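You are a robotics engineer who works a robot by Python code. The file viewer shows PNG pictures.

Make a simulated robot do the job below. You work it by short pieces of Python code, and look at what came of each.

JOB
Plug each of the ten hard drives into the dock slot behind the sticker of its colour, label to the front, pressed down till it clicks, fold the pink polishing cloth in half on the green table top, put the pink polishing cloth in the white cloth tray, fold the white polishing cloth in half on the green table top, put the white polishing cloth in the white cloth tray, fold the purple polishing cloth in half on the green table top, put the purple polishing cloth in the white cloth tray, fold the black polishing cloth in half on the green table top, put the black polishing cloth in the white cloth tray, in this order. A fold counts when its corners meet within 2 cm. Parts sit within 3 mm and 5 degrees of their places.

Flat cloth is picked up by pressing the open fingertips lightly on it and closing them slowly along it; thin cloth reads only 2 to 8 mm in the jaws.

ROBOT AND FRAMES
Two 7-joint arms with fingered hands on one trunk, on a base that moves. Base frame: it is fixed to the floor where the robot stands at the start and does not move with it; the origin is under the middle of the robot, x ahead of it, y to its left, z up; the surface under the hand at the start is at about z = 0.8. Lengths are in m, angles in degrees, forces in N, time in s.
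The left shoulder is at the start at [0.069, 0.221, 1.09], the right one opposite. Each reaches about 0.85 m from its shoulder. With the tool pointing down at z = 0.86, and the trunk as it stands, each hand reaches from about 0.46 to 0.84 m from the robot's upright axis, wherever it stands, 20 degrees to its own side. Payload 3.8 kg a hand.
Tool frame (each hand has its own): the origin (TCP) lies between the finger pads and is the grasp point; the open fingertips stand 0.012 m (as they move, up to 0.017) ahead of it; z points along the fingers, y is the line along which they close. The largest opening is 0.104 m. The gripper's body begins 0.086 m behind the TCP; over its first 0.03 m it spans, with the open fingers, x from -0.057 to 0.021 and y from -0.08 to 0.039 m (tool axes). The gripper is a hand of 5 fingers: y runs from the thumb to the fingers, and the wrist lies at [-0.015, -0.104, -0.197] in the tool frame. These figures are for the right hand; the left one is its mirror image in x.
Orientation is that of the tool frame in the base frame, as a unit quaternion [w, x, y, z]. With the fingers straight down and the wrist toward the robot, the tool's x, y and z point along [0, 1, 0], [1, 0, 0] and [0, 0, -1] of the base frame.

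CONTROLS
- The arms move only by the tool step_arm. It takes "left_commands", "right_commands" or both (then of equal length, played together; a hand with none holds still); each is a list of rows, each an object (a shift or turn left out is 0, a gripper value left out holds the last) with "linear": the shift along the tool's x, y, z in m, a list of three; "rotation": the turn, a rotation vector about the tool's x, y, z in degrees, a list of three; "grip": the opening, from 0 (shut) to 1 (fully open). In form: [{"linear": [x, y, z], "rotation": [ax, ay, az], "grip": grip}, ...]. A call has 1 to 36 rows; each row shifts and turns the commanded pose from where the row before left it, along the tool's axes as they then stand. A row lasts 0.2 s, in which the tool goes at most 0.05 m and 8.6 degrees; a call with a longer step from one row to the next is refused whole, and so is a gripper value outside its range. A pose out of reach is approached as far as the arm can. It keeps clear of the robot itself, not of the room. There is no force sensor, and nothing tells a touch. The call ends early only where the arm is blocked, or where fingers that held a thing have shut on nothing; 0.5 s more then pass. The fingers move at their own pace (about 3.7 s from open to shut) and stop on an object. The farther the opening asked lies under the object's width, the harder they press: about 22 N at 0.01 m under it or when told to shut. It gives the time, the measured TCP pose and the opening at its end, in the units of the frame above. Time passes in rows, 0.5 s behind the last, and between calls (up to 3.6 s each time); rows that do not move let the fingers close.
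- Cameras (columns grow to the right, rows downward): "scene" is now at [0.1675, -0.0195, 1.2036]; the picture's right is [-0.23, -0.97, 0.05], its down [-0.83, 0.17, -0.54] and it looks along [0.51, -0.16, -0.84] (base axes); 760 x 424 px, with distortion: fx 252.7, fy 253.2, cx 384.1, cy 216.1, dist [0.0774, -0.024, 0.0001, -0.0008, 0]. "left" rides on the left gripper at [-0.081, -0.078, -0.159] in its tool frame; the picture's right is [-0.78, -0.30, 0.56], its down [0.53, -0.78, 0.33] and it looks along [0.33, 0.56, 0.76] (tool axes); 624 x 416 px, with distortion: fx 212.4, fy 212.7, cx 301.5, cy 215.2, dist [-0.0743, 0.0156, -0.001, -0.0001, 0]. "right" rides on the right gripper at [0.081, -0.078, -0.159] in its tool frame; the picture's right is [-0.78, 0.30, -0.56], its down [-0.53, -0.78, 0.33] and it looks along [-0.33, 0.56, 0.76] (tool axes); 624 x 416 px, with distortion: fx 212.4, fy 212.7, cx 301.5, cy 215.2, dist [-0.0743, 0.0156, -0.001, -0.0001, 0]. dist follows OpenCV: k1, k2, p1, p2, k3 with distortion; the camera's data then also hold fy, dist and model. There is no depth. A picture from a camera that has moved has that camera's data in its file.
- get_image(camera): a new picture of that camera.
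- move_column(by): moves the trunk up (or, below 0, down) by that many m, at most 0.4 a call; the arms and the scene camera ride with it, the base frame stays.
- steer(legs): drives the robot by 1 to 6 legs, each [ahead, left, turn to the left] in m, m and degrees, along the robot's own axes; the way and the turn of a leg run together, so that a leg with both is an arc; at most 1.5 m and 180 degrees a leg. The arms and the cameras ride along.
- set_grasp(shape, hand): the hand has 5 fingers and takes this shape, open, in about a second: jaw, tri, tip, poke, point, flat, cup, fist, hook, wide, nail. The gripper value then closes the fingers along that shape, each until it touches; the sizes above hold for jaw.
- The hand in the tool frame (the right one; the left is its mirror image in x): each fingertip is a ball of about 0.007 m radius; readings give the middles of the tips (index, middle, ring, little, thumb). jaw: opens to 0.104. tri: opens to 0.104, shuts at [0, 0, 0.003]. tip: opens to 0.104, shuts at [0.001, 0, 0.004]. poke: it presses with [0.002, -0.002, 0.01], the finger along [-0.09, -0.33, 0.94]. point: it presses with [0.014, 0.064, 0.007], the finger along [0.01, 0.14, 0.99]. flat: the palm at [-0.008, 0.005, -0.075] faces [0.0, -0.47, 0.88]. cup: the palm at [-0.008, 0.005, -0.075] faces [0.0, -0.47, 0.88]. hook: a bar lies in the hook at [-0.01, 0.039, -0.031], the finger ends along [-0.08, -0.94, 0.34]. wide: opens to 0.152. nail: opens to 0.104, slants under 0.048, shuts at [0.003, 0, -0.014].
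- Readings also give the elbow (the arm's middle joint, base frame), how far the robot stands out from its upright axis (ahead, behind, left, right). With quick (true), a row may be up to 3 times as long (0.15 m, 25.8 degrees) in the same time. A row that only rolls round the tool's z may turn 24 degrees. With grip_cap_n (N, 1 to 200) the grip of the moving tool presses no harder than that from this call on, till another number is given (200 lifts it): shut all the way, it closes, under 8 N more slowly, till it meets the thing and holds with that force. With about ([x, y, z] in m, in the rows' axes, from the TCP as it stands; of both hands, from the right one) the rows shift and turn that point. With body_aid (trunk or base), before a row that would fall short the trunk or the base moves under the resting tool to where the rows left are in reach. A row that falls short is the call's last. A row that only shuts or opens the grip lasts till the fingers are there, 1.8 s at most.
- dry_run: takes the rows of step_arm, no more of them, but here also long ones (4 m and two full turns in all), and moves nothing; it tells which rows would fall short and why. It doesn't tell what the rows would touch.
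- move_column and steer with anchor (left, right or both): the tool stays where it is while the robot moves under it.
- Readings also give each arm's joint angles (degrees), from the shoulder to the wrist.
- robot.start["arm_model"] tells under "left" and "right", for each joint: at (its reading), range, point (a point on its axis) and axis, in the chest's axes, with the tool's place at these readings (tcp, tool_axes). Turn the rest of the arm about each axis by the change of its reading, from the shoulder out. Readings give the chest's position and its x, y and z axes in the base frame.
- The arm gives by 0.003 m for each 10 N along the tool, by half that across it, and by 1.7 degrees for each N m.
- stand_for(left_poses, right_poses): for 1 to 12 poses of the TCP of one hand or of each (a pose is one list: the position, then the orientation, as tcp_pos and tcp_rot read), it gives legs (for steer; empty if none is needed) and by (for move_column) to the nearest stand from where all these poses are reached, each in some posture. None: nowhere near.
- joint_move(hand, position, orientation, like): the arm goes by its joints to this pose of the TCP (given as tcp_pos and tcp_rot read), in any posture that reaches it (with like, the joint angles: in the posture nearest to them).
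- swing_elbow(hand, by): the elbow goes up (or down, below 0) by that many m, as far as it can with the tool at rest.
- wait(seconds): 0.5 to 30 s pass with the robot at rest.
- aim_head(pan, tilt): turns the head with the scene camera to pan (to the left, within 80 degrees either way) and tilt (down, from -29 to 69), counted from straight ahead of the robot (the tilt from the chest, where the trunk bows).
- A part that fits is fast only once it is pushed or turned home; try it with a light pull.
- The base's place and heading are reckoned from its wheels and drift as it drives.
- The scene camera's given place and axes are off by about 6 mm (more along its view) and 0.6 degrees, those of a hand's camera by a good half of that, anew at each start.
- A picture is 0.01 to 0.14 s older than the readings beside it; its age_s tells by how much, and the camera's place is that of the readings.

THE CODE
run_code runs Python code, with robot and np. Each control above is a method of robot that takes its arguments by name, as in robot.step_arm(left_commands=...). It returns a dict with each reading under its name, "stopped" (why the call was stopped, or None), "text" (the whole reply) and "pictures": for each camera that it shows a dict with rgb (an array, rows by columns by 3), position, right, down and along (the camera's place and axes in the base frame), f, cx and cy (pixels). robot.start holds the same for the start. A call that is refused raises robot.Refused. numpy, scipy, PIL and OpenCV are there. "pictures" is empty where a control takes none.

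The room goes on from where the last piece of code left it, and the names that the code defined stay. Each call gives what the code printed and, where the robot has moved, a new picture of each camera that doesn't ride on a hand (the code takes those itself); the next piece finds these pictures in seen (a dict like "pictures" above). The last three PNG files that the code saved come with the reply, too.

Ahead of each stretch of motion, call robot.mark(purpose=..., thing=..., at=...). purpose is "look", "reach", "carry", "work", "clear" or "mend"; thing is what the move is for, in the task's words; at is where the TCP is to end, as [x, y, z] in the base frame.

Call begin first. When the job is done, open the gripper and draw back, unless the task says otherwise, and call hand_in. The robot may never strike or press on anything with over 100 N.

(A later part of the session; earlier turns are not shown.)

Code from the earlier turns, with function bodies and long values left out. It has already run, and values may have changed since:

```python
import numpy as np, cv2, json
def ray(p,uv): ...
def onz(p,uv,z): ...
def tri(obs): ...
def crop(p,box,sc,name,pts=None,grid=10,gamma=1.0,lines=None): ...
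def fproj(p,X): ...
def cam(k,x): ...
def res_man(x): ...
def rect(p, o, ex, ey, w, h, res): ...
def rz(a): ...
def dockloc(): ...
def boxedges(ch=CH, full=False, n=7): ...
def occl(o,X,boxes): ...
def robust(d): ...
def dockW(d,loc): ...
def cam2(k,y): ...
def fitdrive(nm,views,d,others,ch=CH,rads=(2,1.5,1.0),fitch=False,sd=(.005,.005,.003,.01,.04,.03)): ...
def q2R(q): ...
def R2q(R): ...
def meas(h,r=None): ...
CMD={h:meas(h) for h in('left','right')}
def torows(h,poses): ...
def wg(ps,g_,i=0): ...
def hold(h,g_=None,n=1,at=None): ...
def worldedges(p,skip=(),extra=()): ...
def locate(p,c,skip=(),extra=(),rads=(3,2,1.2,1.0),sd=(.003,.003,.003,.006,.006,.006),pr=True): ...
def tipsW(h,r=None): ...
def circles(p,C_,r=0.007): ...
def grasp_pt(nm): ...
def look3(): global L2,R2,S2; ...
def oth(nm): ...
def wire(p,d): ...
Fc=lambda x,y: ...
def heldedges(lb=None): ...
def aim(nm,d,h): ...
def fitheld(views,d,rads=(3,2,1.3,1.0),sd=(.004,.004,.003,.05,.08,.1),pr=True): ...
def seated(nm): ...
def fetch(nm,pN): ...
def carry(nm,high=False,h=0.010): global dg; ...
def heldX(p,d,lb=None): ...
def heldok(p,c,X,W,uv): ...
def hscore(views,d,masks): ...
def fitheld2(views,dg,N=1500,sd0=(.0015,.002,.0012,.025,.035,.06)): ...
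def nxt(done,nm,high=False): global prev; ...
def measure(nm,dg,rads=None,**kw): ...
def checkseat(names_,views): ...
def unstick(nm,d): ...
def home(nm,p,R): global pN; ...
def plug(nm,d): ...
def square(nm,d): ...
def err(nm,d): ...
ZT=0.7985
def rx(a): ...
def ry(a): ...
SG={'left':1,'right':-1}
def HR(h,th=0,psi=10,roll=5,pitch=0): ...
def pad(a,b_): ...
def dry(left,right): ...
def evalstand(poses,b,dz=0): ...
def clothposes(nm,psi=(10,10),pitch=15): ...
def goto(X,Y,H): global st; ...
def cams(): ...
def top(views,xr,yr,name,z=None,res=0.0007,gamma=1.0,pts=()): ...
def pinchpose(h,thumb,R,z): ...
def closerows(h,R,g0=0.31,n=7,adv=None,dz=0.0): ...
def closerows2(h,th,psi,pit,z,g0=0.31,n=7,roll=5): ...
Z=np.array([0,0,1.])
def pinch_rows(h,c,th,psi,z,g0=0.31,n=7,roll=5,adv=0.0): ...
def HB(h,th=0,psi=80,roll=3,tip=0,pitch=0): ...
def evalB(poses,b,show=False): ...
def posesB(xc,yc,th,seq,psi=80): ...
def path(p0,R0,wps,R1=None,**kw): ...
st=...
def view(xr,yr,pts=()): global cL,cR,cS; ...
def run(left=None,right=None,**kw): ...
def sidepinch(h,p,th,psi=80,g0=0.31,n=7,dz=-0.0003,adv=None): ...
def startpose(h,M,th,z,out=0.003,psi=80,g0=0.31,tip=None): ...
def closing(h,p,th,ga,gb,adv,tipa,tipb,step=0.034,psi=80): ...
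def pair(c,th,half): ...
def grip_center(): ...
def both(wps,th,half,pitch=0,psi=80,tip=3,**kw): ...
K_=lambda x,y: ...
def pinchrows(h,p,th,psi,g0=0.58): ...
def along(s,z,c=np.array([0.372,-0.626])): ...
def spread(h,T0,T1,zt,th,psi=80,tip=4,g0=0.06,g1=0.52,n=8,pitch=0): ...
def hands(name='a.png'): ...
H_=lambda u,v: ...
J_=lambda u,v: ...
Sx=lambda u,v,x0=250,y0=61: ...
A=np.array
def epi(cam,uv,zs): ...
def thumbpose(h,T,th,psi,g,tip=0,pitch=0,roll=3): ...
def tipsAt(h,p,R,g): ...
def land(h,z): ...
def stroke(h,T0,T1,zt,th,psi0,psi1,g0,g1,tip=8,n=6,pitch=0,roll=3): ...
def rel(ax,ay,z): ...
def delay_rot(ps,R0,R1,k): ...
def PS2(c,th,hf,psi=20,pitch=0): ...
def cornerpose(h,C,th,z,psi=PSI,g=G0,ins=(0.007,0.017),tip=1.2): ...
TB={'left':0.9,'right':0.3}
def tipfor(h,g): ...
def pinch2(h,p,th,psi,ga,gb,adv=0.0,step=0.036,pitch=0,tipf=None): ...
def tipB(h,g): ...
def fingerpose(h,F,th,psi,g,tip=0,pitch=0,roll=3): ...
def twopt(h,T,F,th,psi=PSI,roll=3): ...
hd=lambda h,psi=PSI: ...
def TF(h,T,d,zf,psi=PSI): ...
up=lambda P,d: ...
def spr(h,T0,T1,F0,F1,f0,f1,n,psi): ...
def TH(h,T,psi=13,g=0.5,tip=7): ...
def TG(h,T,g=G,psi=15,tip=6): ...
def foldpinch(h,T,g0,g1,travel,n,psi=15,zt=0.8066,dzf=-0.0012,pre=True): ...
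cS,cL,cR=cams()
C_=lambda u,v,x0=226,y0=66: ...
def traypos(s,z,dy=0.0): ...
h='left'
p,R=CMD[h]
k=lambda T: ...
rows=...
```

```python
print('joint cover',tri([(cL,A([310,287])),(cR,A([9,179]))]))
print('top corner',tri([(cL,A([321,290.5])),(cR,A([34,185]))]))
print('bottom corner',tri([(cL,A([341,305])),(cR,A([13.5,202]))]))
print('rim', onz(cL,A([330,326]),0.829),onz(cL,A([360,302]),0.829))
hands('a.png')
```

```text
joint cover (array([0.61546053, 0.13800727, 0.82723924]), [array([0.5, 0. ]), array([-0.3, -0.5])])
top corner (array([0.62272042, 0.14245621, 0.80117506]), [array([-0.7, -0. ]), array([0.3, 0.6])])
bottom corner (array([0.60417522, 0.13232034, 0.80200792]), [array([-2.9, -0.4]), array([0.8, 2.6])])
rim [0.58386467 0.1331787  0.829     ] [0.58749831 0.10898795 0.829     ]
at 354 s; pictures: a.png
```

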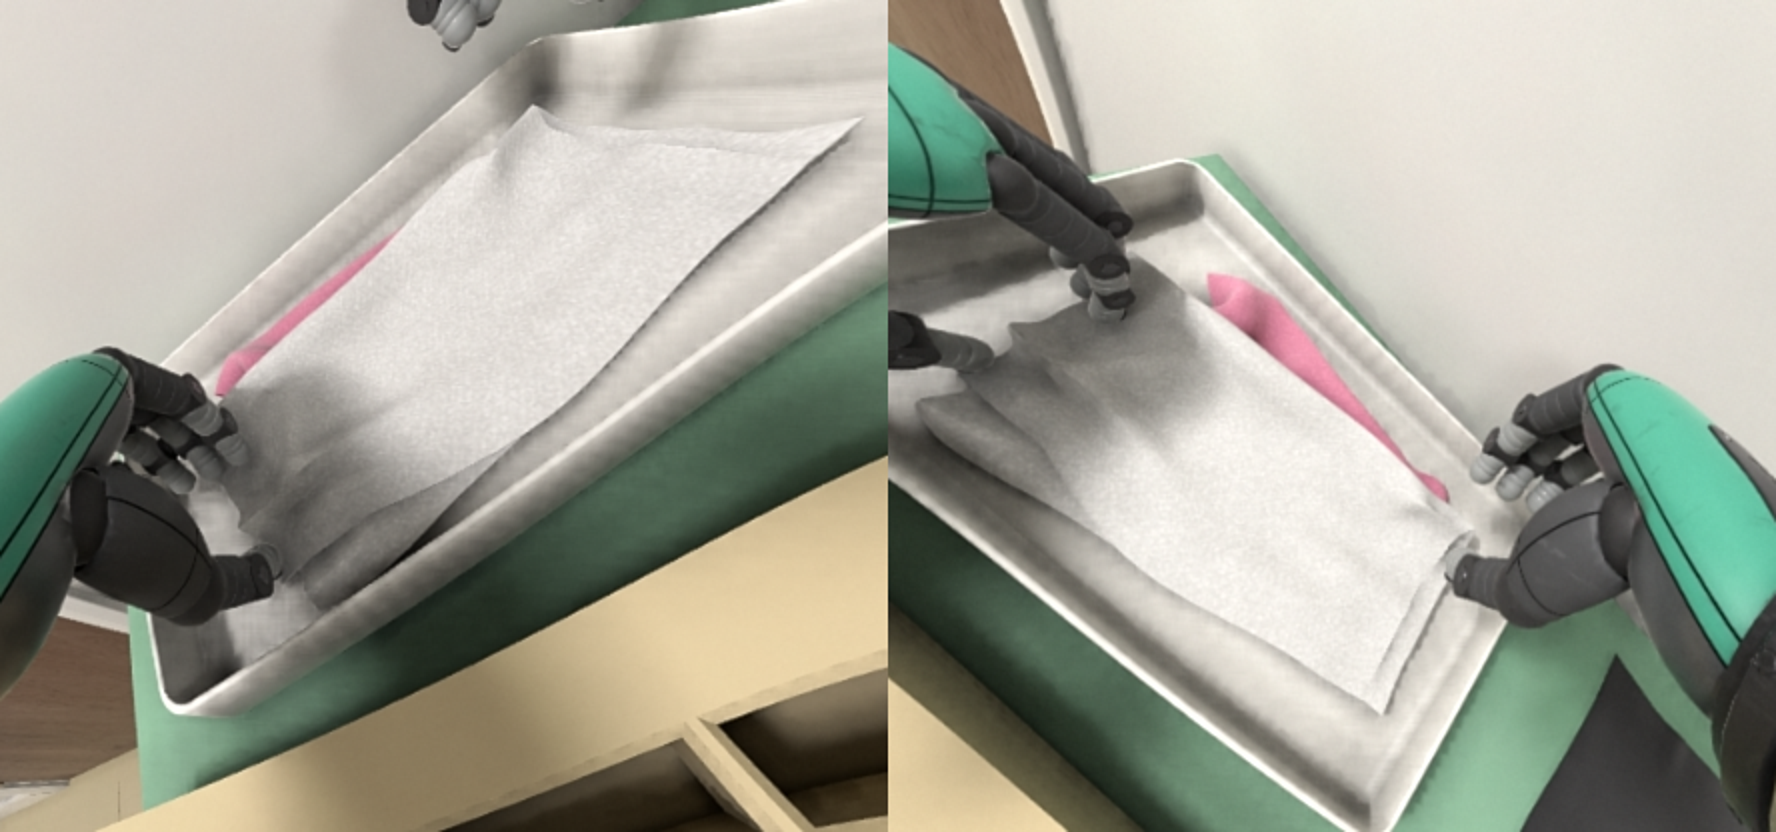

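```python
rows=[TG(h,[0.625-0.016*f,0.143-0.002*f,0.8079],g=0.42+0.14*f,psi=9,tip=11-3*f) for f in np.linspace(0.2,1,5)]
print(tipsAt(h,*rows[-1]).round(4))
robot.mark(purpose='mend',thing='white polishing cloth',at=[float(v) for v in rows[-1][0]])
r=run(left=rows)
view((0.56,0.80),(-0.02,0.22));print(tipsW('left').round(4))
crop(cL,(270,220,420,330),8,'a.png',gamma=1.2);crop(cR,(0,125,140,240),8,'c.png',gamma=1.2)
```

```text
[[0.6811 0.1274 0.8175]
 [0.683  0.1443 0.8166]
 [0.6845 0.1613 0.8187]
 [0.6864 0.1769 0.831 ]
 [0.609  0.141  0.8079]]
left t 355.6 at [0.6477 0.1374 0.8189] meas-cmd mm [2.5 0.  2.9] deg [ 0.2  0.2 -0.2] open 0.0642 q [94.9, 41.6, -95.4, 95.3, 45.8, -50.8, 63.0]
[[0.683  0.1282 0.82  ]
 [0.685  0.1445 0.8191]
 [0.6865 0.1626 0.8221]
 [0.6884 0.177  0.8334]
 [0.607  0.1416 0.8105]]
at 356 s; pictures: scene, b.png, a.png, c.png
```

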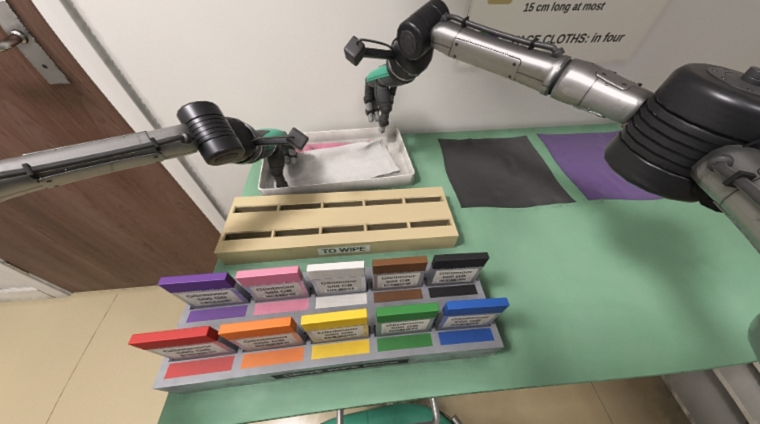

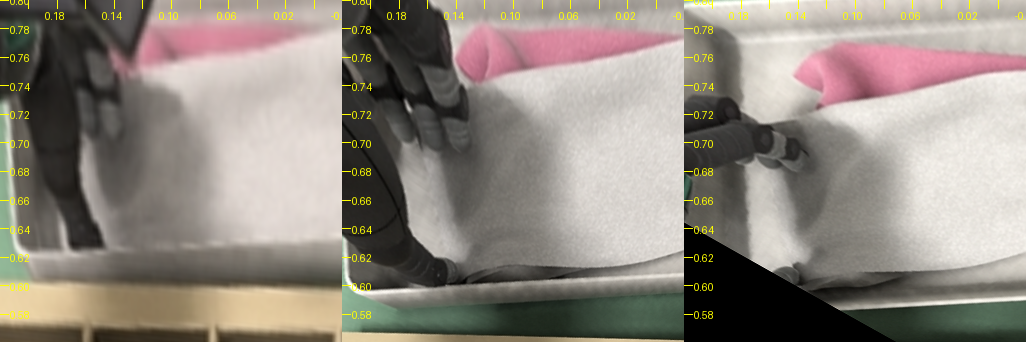

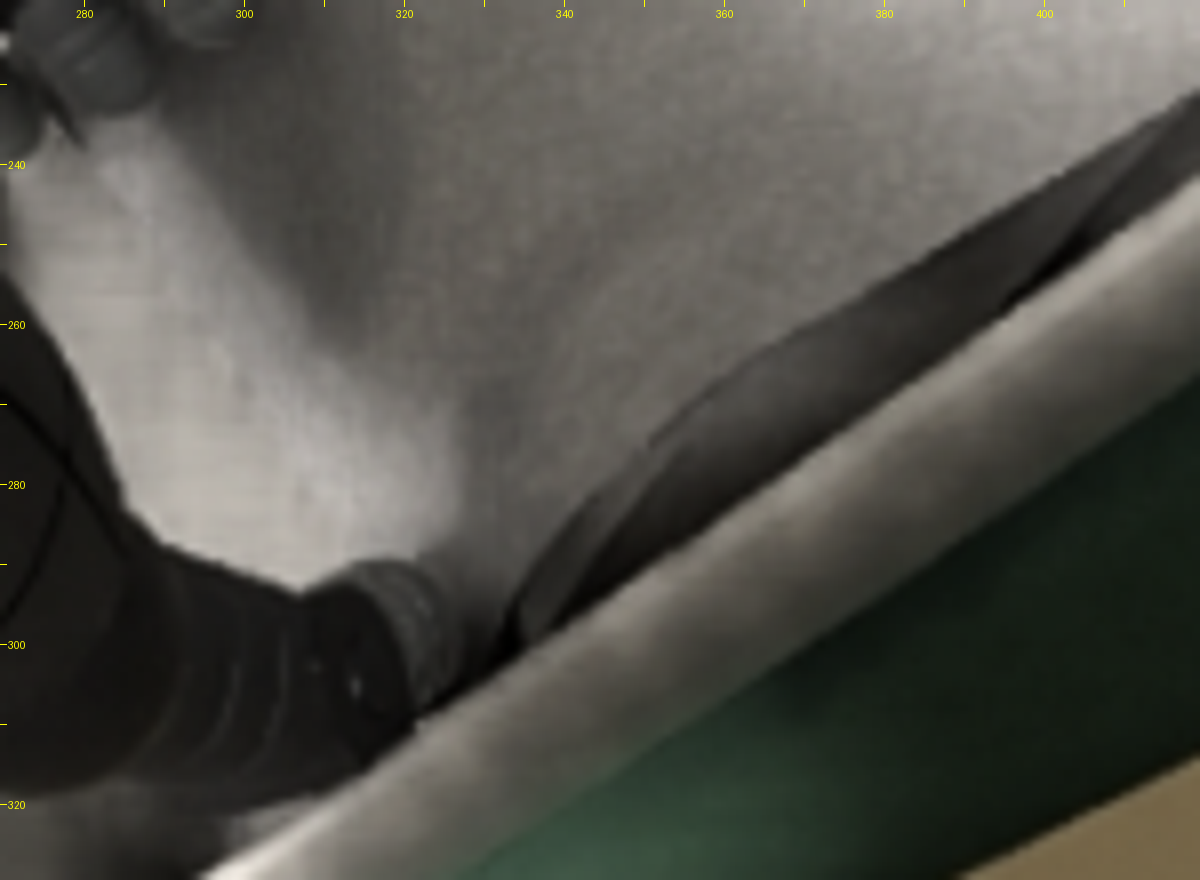

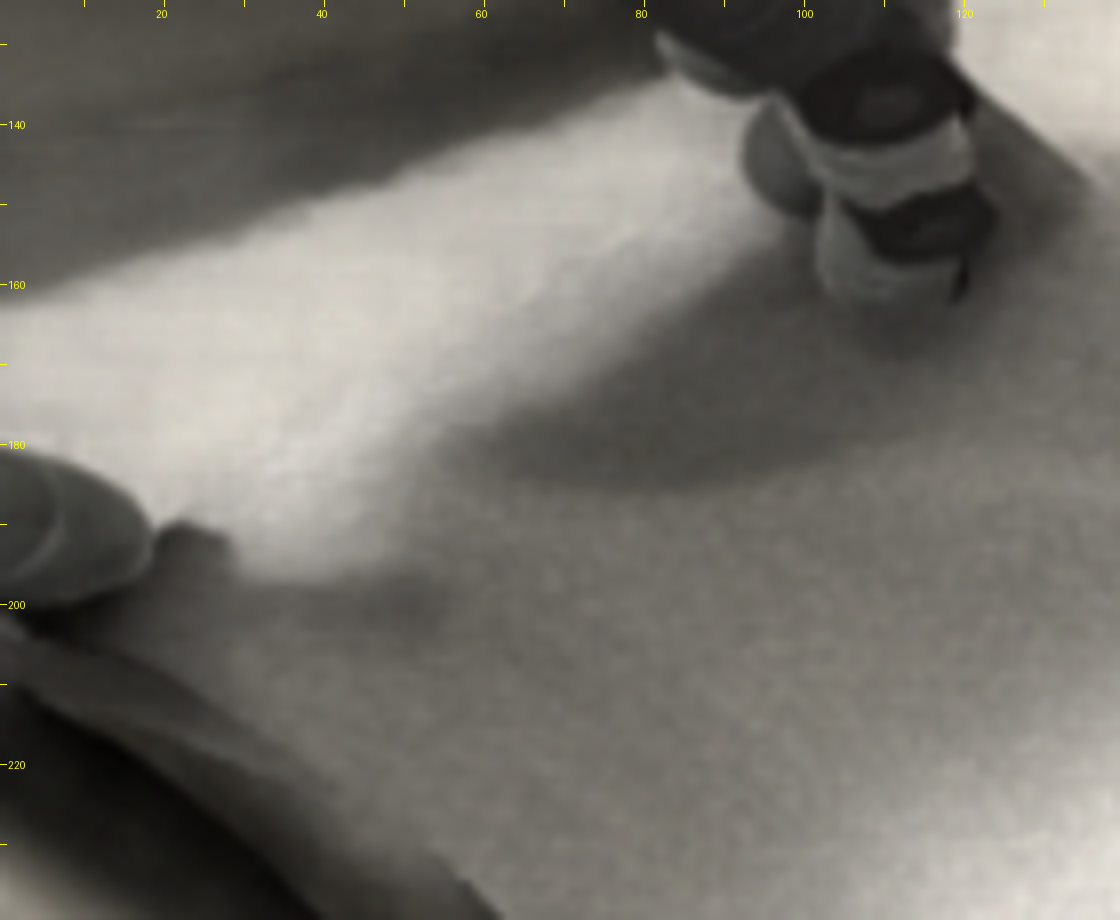

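```python
k=lambda T:TG(h,T,g=0.56,psi=9,tip=8)
rows=[k([0.610,0.141,0.8125]),k([0.611,0.141,0.824]),k([0.622,0.141,0.846]),k([0.645,0.141,0.868])]
robot.mark(purpose='clear',thing='white polishing cloth',at=[float(v) for v in rows[-1][0]])
r=run(left=rows)
view((0.56,0.80),(-0.02,0.22));hands('a.png')
q=fproj(cL,A([[0.61,0.13,0.81]]))[0].astype(int);crop(cL,(q[0]-50,q[1]-60,q[0]+70,min(416,q[1]+40)),9,'c.png',gamma=1.5)
top([cL,cR],(0.58,0.76),(0.02,0.20),'b.png',z=0.808,res=0.00025,gamma=1.6)
```

```text
left t 356.7 at [0.6604 0.1382 0.8545] meas-cmd mm [-20.8   0.8 -21.6] deg [ 0.4  0.2 -0.2] open 0.0563 q [99.0, 40.7, -94.8, 93.3, 51.6, -52.3, 59.0]
STOPPED stopped in row 4 (left hand): the held thing left the tool; the commanded pose is now the measured one
at 357 s; pictures: scene, a.png, c.png, b.png
```

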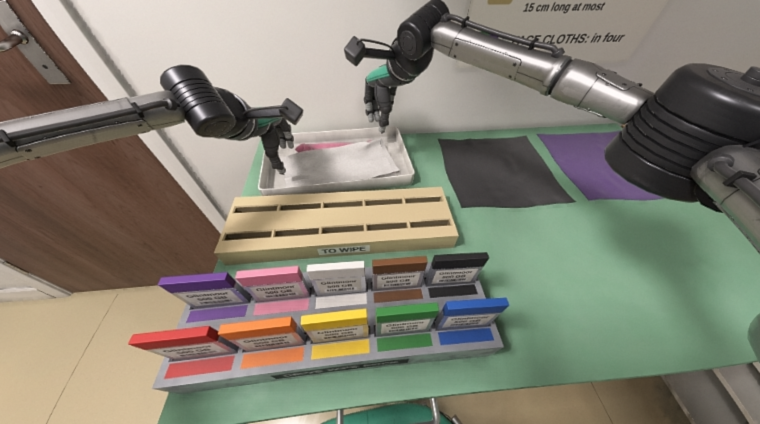

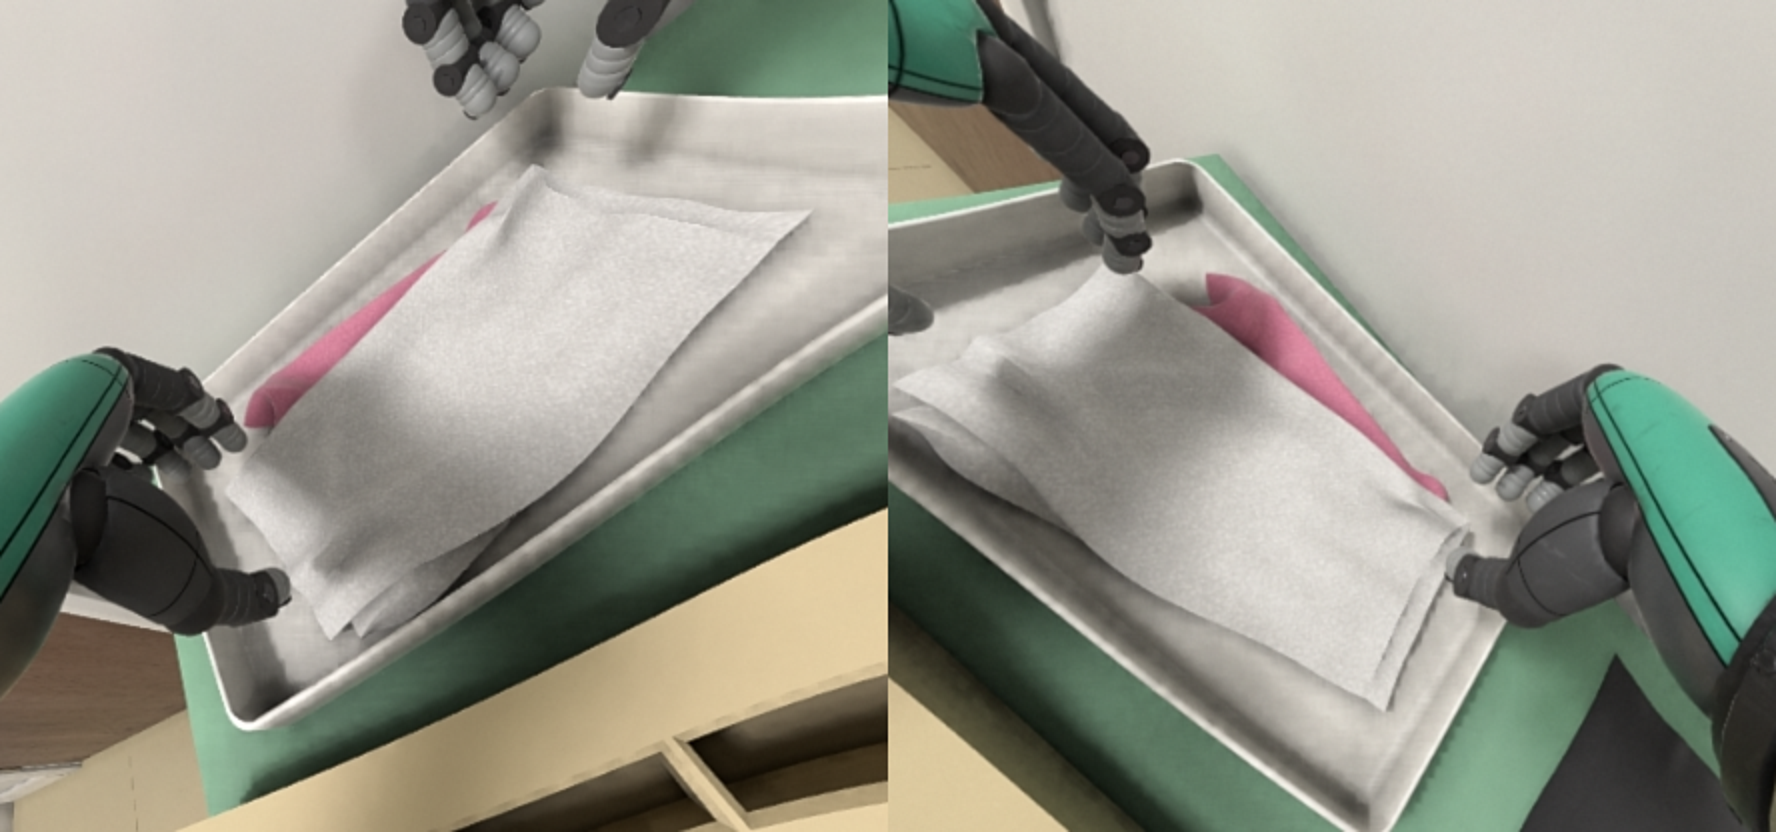

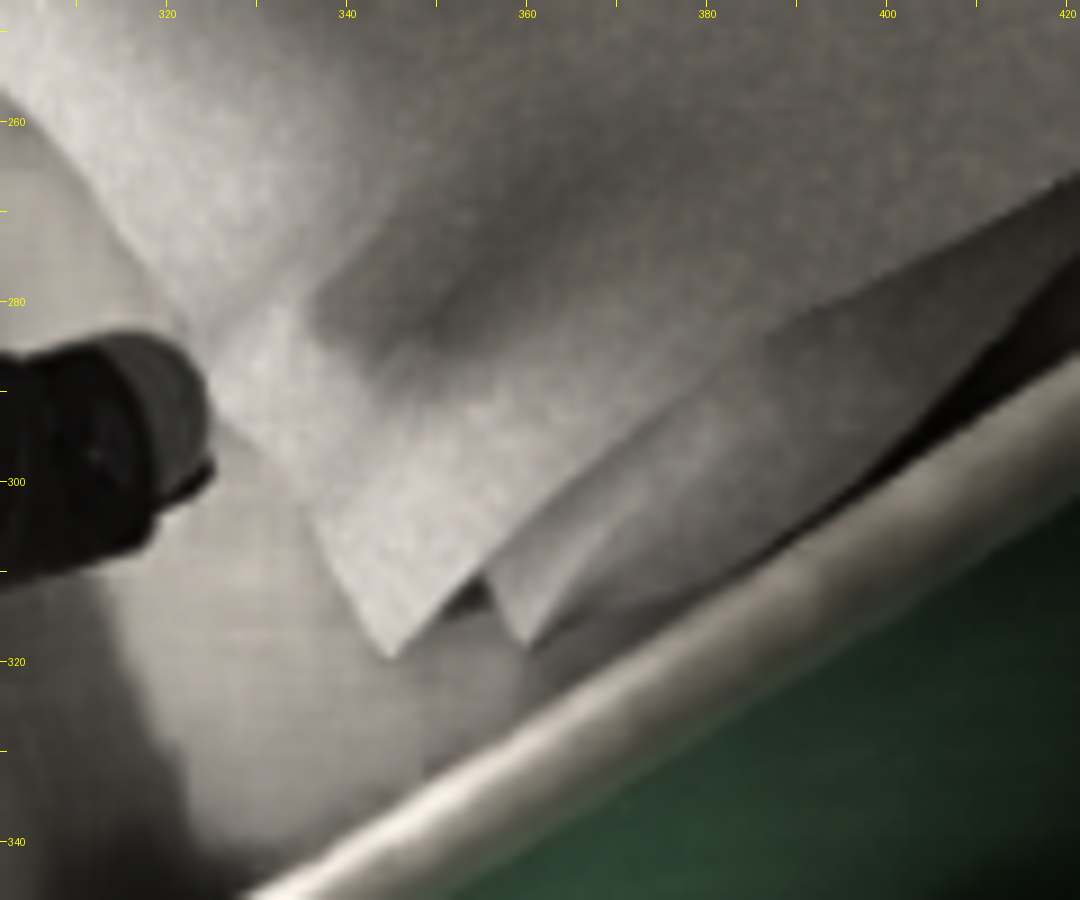

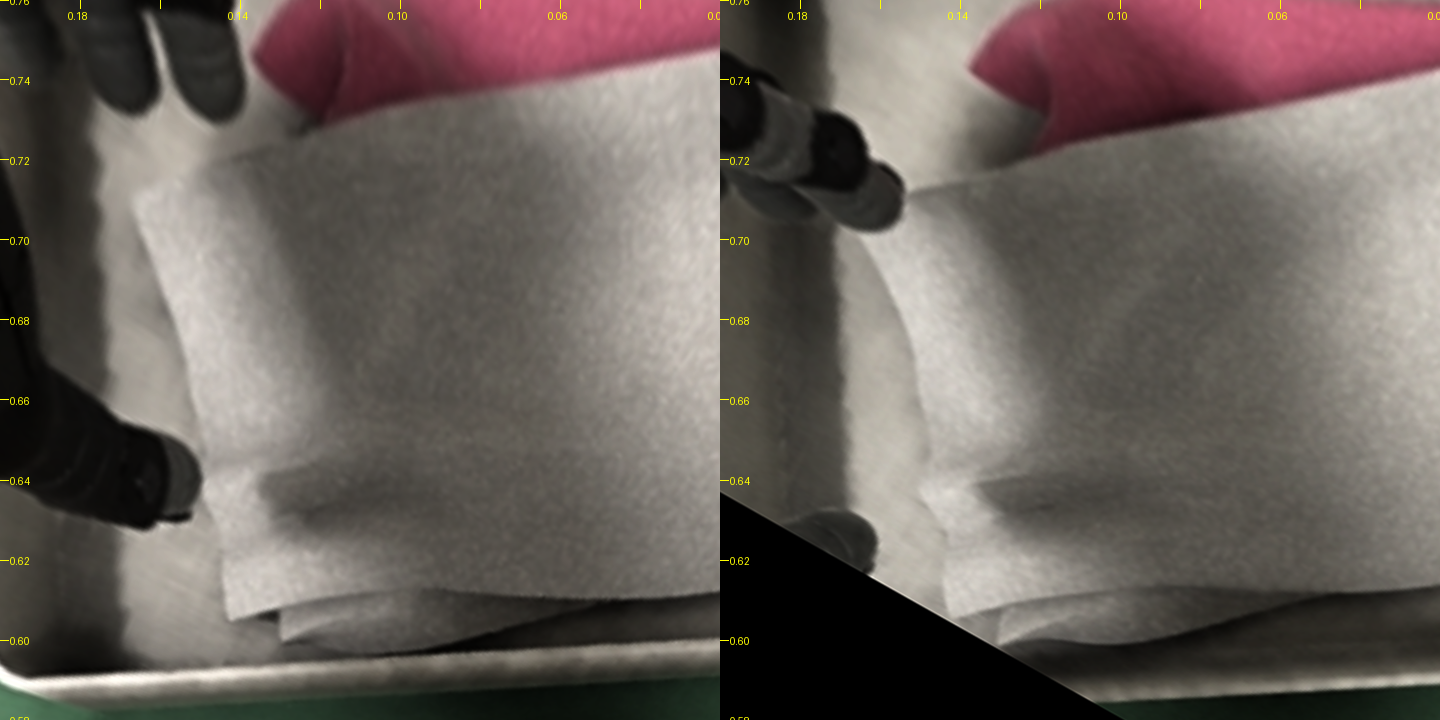

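```python
a=tri([(cL,A([345,319.5])),(cR,J_(894,384))]);print(a,onz(cL,A([360,318.5]),0.810),onz(cL,A([359,326]),0.803))
crop(cR,(215,300,275,365),14,'a.png',gamma=1.8);crop(cL,(520,85,600,135),14,'b.png',gamma=1.8)
top([cS],(0.22,0.82),(-0.82,-0.18),'c.png',res=0.0007)
print(st['text'][800:])
```

```text
(array([0.60557529, 0.14325991, 0.80576989]), [array([-0.2, -0.1]), array([-0. ,  0.2])]) [0.59893061 0.12880475 0.81      ] [0.59570966 0.13466665 0.803     ]
's z of: [100.0, -120.0]
trunk travel left (down, up): [-0.173, 0.283]
robot x, y, heading: [0.0138, 0.002, 2.5]
stands out: [0.78, 0.36, 0.46, 0.4]
chest position: [0.0417, 0.0059, 1.0974]
chest axes: [[0.9769, 0.0463, -0.2088], [-0.0473, 0.9989, 0.0002], [0.2085, 0.0097, 0.978]]
head pan, tilt: [-10.0, 38.1]
stopped in row 4 (left hand): the held thing left the tool; the commanded pose is now the measured one
at 357 s; pictures: a.png, b.png, c.png
```

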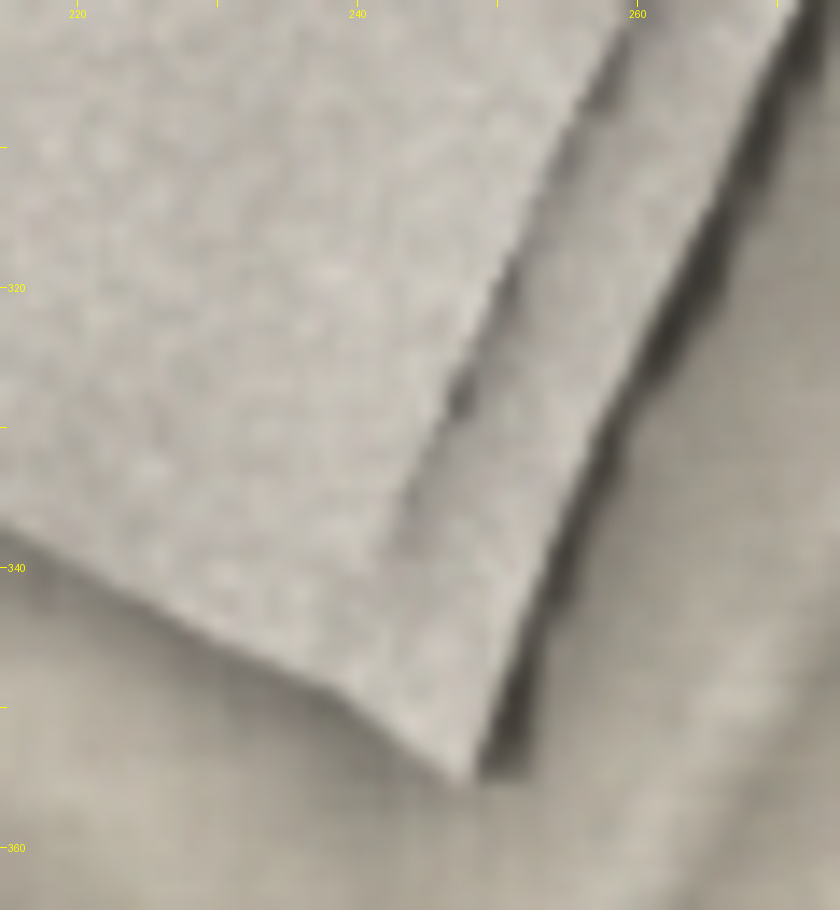

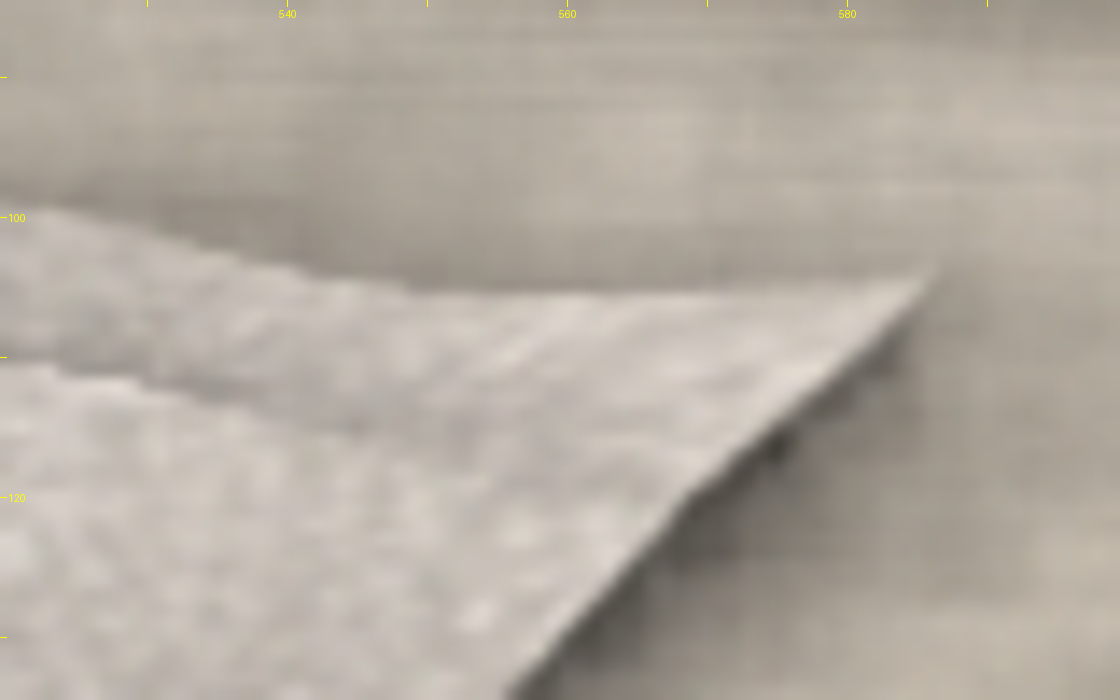

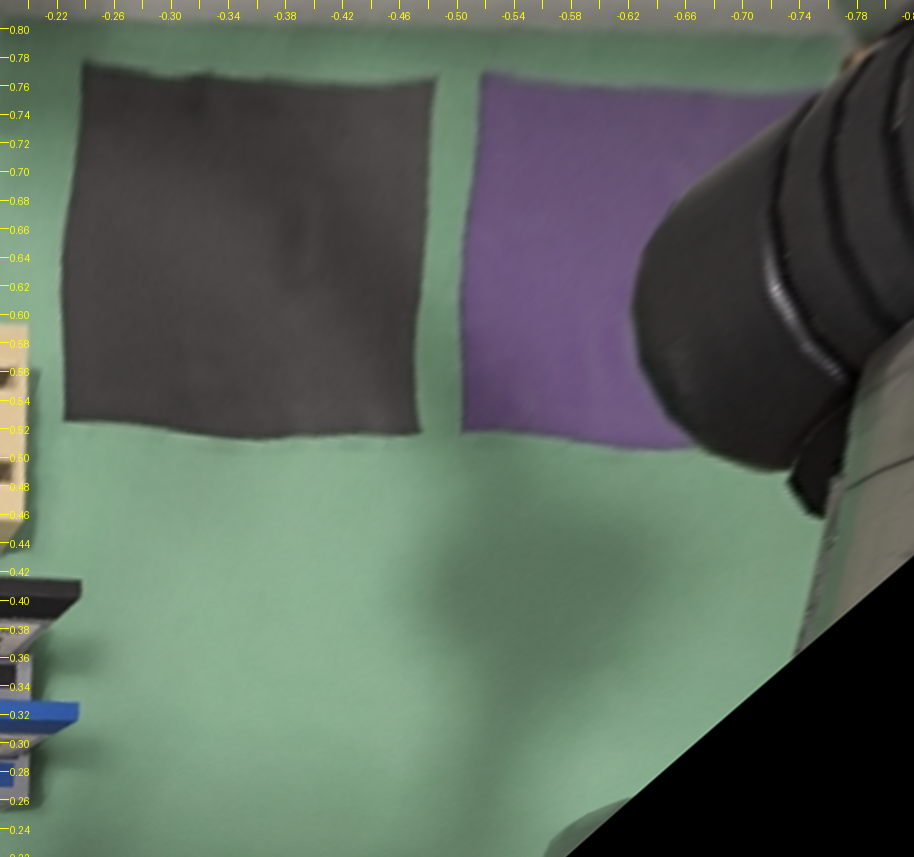

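```python
PC={'NL':A([0.517,-0.504]),'NR':A([0.508,-0.751]),'FL':A([0.770,-0.517]),'FR':A([0.756,-0.763])}
th=-0.043;PS=12
mid={'left':(PC['NL']+PC['FL'])/2,'right':(PC['NR']+PC['FR'])/2}
ex,ey=rz(th)[:,0],rz(th)[:,1]
poses={}
for h in SG:
    m=np.r_[mid[h],0]-SG[h]*ey*0.023
    poses[h]=[(m+ex*dx+Z*z,HB(h,th,PS,tip=tp)) for dx,z,tp in [(0.016,0.89,-4),(0.016,0.81,-4),(-0.016,0.81,0),(-0.03,0.96,0),(-0.13,0.93,0),(-0.03,0.82,0)]]
for b in [(-0.02,-0.43,-14),(-0.03,-0.43,-18),(0.0,-0.43,-14),(-0.02,-0.43,-10),(-0.01,-0.43,-20)]:
    print(b,evalB(poses,b))
```

```text
(-0.02, -0.43, -14) [([40, 45, 48, 41, 33, 47], 1.01), ([47, 45, 56, 47, 39, 59], 1.0)]
(-0.03, -0.43, -18) [([41, 49, 48, 39, 31, 47], 1.02), ([34, 30, 46, 47, 46, 50], 1.0)]
(0.0, -0.43, -14) [([41, 47, 47, 41, 30, 45], 1.02), ([50, 50, 59, 47, 35, 58], 1.0)]
(-0.02, -0.43, -10) [([38, 37, 44, 38, 37, 46], 1.01), ([50, 53, 59, 49, 36, 59], 1.0)]
(-0.01, -0.43, -20) [([40, 48, 47, 40, 26, 45], 1.02), ([37, 35, 47, 48, 43, 50], 1.0)]
at 357 s; pictures: none, as the robot has not moved
```

```python
def relocate(pose,B):
    bx,by,bh=st['robot x, y, heading'];Q=rz(np.radians(bh-B[2]))
    return A([bx,by,0])+Q@(pose[0]-A([B[0],B[1],0])),Q@pose[1]
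B=(-0.02,-0.425,-13)
rows={}
for h in SG:
    p,R=poses[h][0];p=p+A([-0.015,0,0.01])
    p1,R1=relocate((p,R),B);print(h,p1)
    rows[h]=wg(path(*CMD[h],[(CMD[h][0]+p1)/2+Z*0.008,p1],R1,n=4),0.28)
robot.mark(purpose='reach',thing='purple polishing cloth',at=[float(v) for v in poses['right'][0][0]])
if dry(rows['left'],rows['right']):
    r=run(rows['left'],rows['right'])
    if not r['stopped']:
        goto(*B)
        view((0.46,0.82),(-0.82,-0.46));hands('a.png')
```

```text
left [0.68233893 0.07411554 0.9       ]
right [ 0.72675531 -0.12167815  0.9       ]
every row is in reach
left t 358.8 at [0.6823 0.0745 0.9   ] meas-cmd mm [-0.   0.4  0. ] deg [ 0.2 -0.2 -0.1] open 0.0302 q [103.5, 21.4, -89.9, 71.9, 66.6, -68.0, 54.4]
right t 358.8 at [ 0.7275 -0.1209  0.8994] meas-cmd mm [ 0.7  0.8 -0.6] deg [ 0.3 -0.  -0.4] open 0.029 q [98.0, 31.4, -79.9, 60.7, 81.8, -62.0, 8.1]
base [-0.0185, -0.421, -13.3] None
at 362 s; pictures: scene, b.png, c.png, a.png
```

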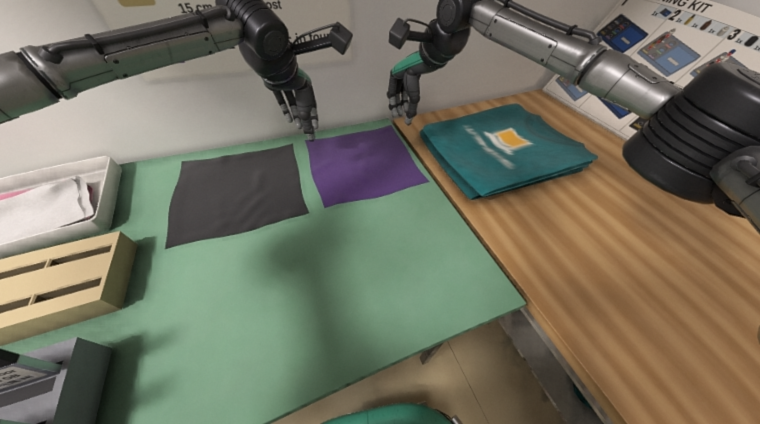

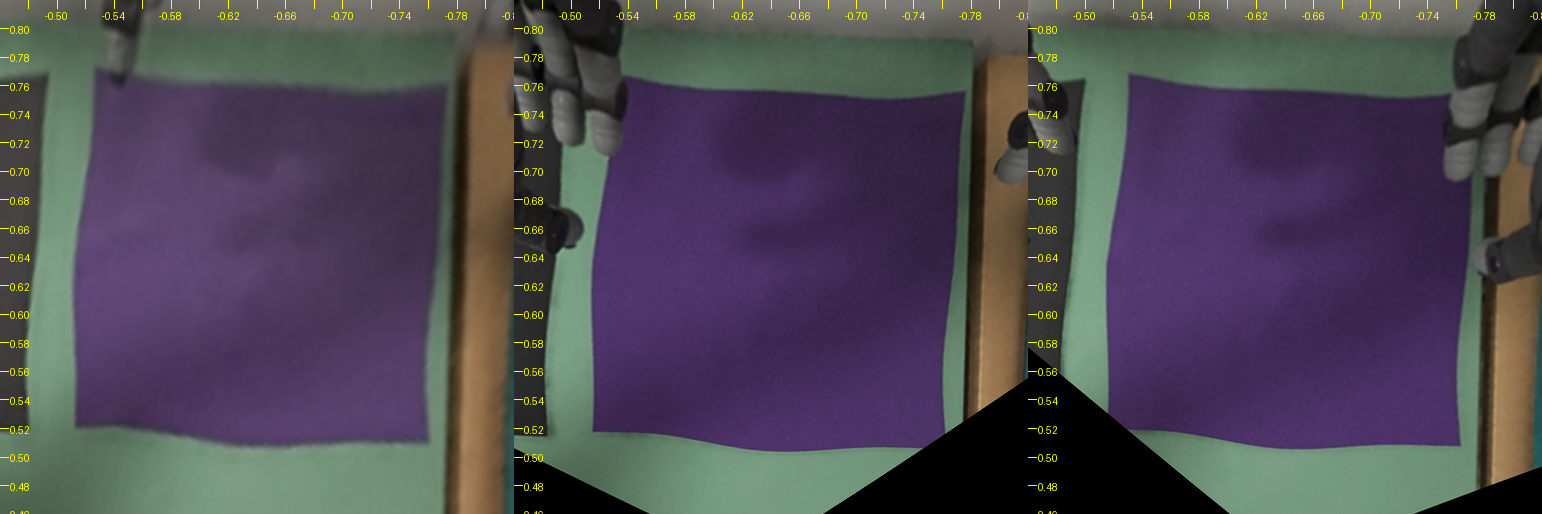

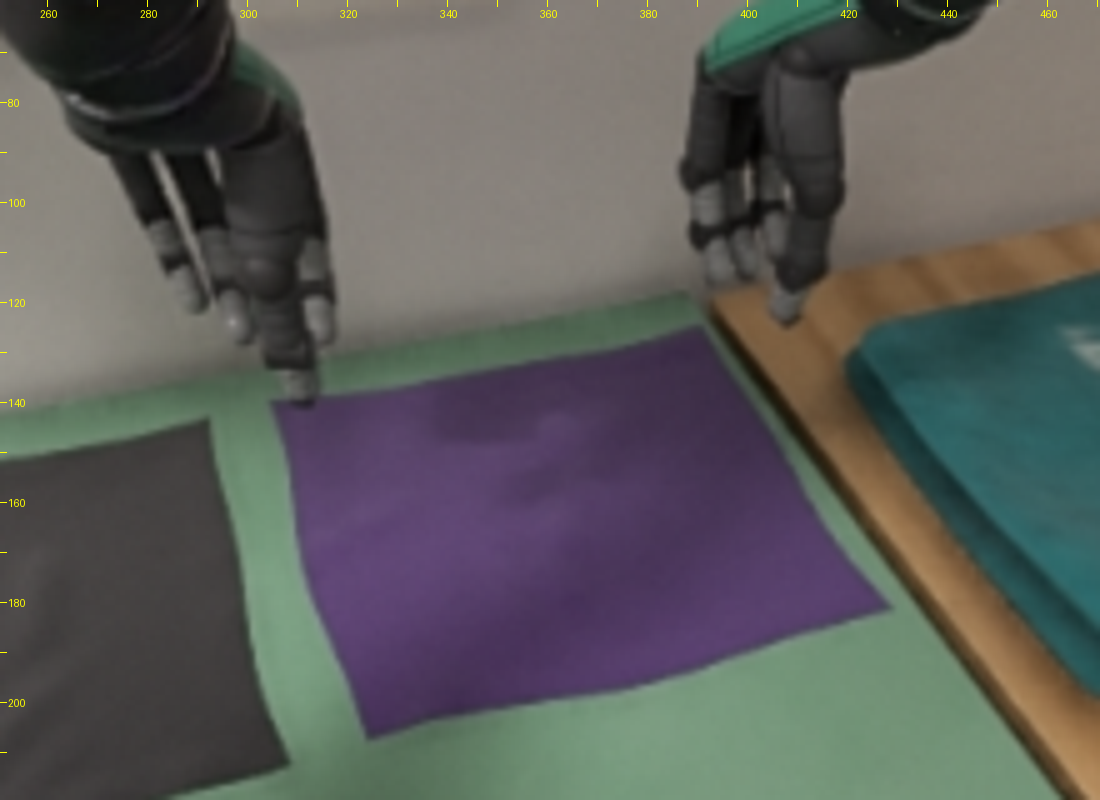

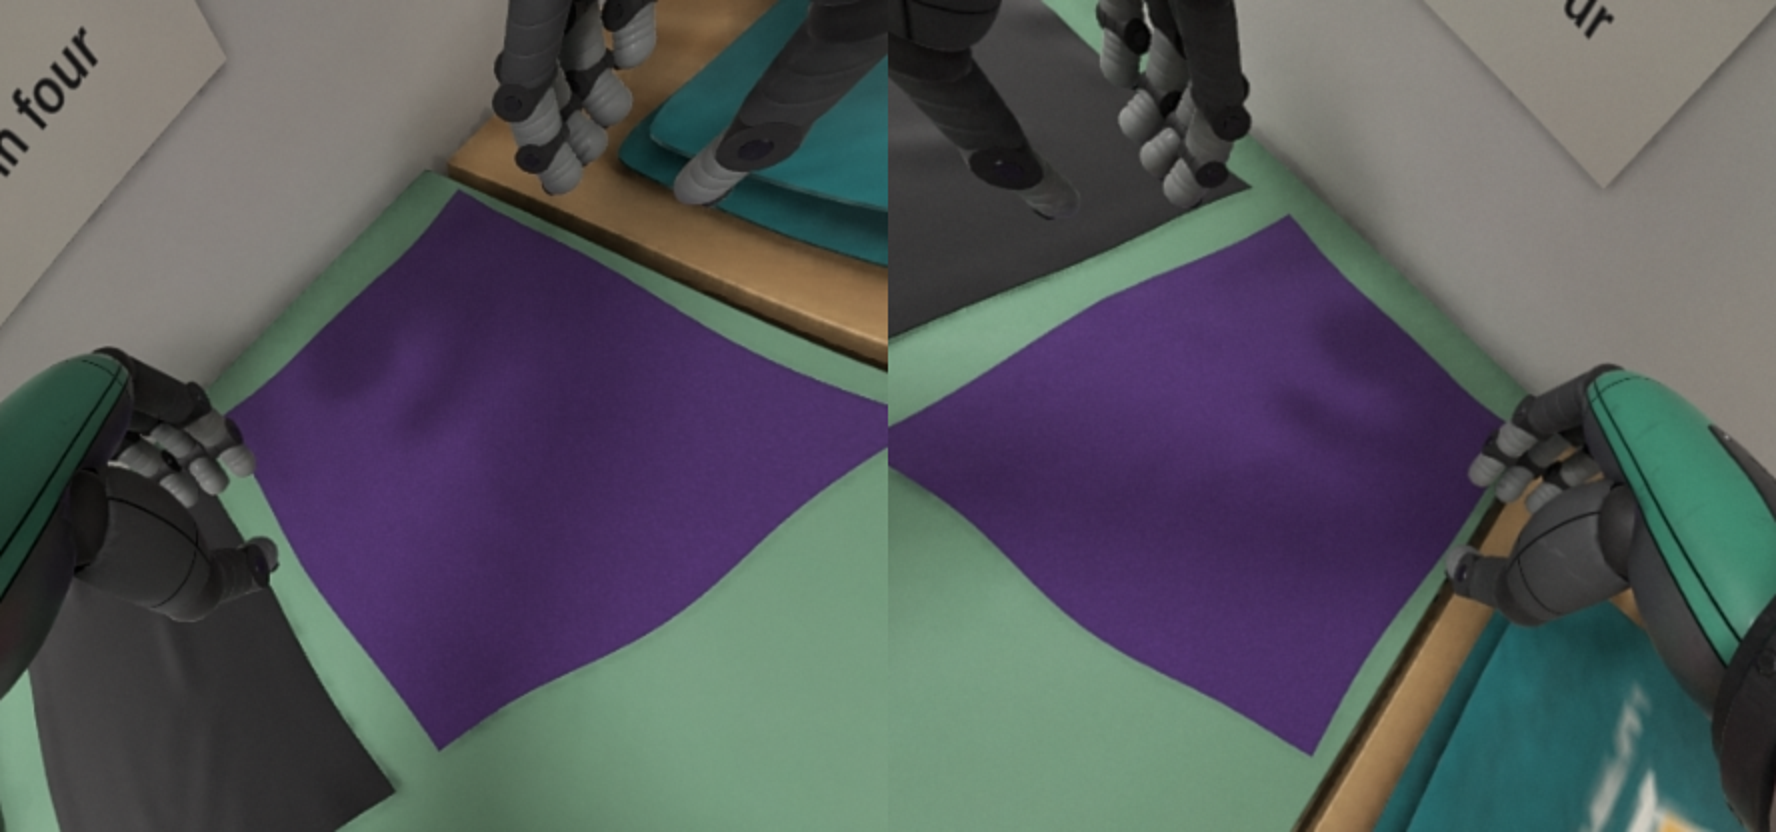

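```python
c=fproj(cS,np.array([[0.64,-0.64,ZT+0.03]]))[0].astype(int);x0,y0=c[0]-110,c[1]-90
S_=lambda u,v:np.array([u/5+x0-0.5,v/5+y0-0.5])
zc=ZT+0.001
print('NL',onz(cL,H_(439,750),zc),onz(cS,S_(368,740),zc))
print('NR',onz(cR,J_(1312,756),zc),onz(cS,S_(893,607),zc))
print('FL',onz(cR,J_(1290,215),zc),onz(cS,S_(271,402),zc))
print('FR',onz(cL,H_(459,191),zc),onz(cS,S_(701,324),zc))
print('bench corner',tri([(cL,H_(449,164)),(cS,S_(710,303))]),'table corner',tri([(cL,H_(428,170)),(cS,S_(688,291))]))
# bench edge by planes
def plane(p,a,b):
    n=np.cross(ray(p,a),ray(p,b));n/=np.linalg.norm(n);return n,n@p['position']
n1,d1=plane(cL,H_(560,211),H_(880,355));n2,d2=plane(cR,J_(1500,517),J_(1312,828))
for x in (0.55,0.65):
    print(np.linalg.solve(A([n1[1:],n2[1:]]),A([d1-n1[0]*x,d2-n2[0]*x])))
print(CMD['left'][0],CMD['right'][0])
crop(cL,(380,60,624,200),5,'a.png')
```

```text
NL [ 0.5178788  -0.51545076  0.7995    ] [ 0.52079756 -0.51278806  0.7995    ]
NR [ 0.50799157 -0.7630917   0.7995    ] [ 0.51069551 -0.76100011  0.7995    ]
FL [ 0.7682182  -0.53189146  0.7995    ] [ 0.77169781 -0.52692146  0.7995    ]
FR [ 0.75390108 -0.77489346  0.7995    ] [ 0.76154578 -0.77365064  0.7995    ]
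bench corner (array([ 0.77267656, -0.78532794,  0.80510714]), [array([-0.5,  1.1]), array([ 0.4, -0.4])]) table corner (array([ 0.7789997 , -0.77277683,  0.81072506]), [array([-0.1,  0.2]), array([ 0.1, -0.1])])
[-0.79186676  0.78419874]
[-0.79432371  0.78847655]
[ 0.6458 -0.5397  0.8996] [ 0.6361 -0.7395  0.8988]
at 362 s; pictures: a.png
```

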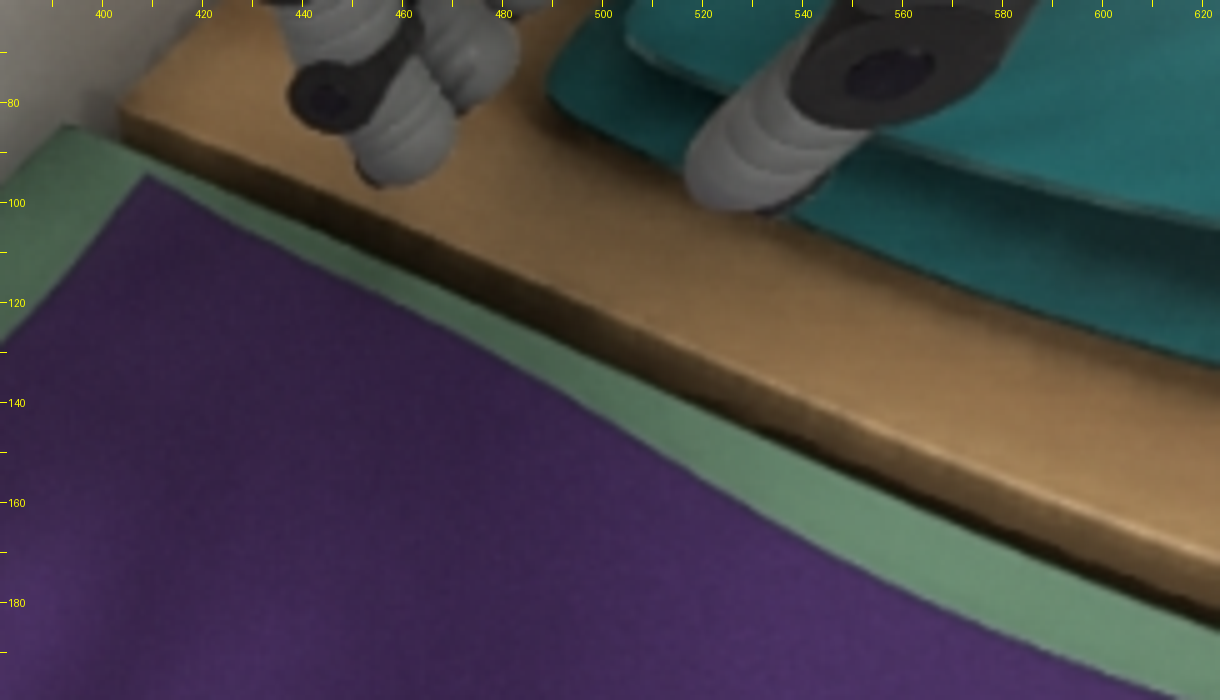

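```python
PC={'NL':A([0.518,-0.5155]),'NR':A([0.508,-0.763]),'FL':A([0.768,-0.531]),'FR':A([0.755,-0.775])}
th=-0.048;PS=12;ex,ey=rz(th)[:,0],rz(th)[:,1]
M0=A([0.6372,-0.6445,0]);HALF=0.101
MID={h:M0+SG[h]*ey*HALF for h in SG}
def fp(h,c,g,zf,dzf,psi=None):
    # TCP over c (xy); finger tip centres at zf; thumb at zf-dzf
    psi=PS if psi is None else psi
    sep=g*0.104+0.0155;tip=np.degrees((dzf+0.001)/sep)+0.7*TB[h]
    R=HB(h,th,psi,tip=tip);off=R@A([SG[h]*0.0025,g*0.052+0.0075,0.004])
    return (A([c[0],c[1],zf-off[2]]),R,g)
rows={}
for h in SG:
    c=MID[h]+ex*0.017
    P=fp(h,c,0.28,0.818,-0.003)
    rows[h]=path(*CMD[h],[P[0]+Z*0.02,P[0]],P[1],n=4)+[fp(h,c,0.28,0.8095,-0.003),fp(h,c,0.28,0.8055,-0.003)]
robot.mark(purpose='reach',thing='purple polishing cloth',at=[float(v) for v in rows['right'][-1][0]])
r=run(rows['left'],rows['right'])
for h in SG:print(h,tipsW(h).round(4).tolist())
view((0.46,0.82),(-0.82,-0.46));hands('a.png')
```

```text
left t 364.2 at [ 0.6589 -0.5445  0.8112] meas-cmd mm [-0.1 -0.1  0.8] deg [-0.  -0.  -0.3] open 0.0302 q [95.7, 18.9, -93.6, 67.1, 59.2, -58.2, 57.5]
right t 364.2 at [ 0.6492 -0.7455  0.8112] meas-cmd mm [-0.1  0.7  0.7] deg [-0.1  0.2  0.1] open 0.029 q [89.4, 28.0, -79.4, 53.3, 79.7, -52.5, 2.7]
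left [[0.6774, -0.5564, 0.8063], [0.6815, -0.5399, 0.807], [0.6865, -0.524, 0.8095], [0.6936, -0.5091, 0.82], [0.6365, -0.5396, 0.8083]]
right [[0.6702, -0.7358, 0.8058], [0.6721, -0.7519, 0.8063], [0.6759, -0.7695, 0.8091], [0.6802, -0.7837, 0.8199], [0.6254, -0.7489, 0.8094]]
at 364 s; pictures: scene, b.png, c.png, a.png
```

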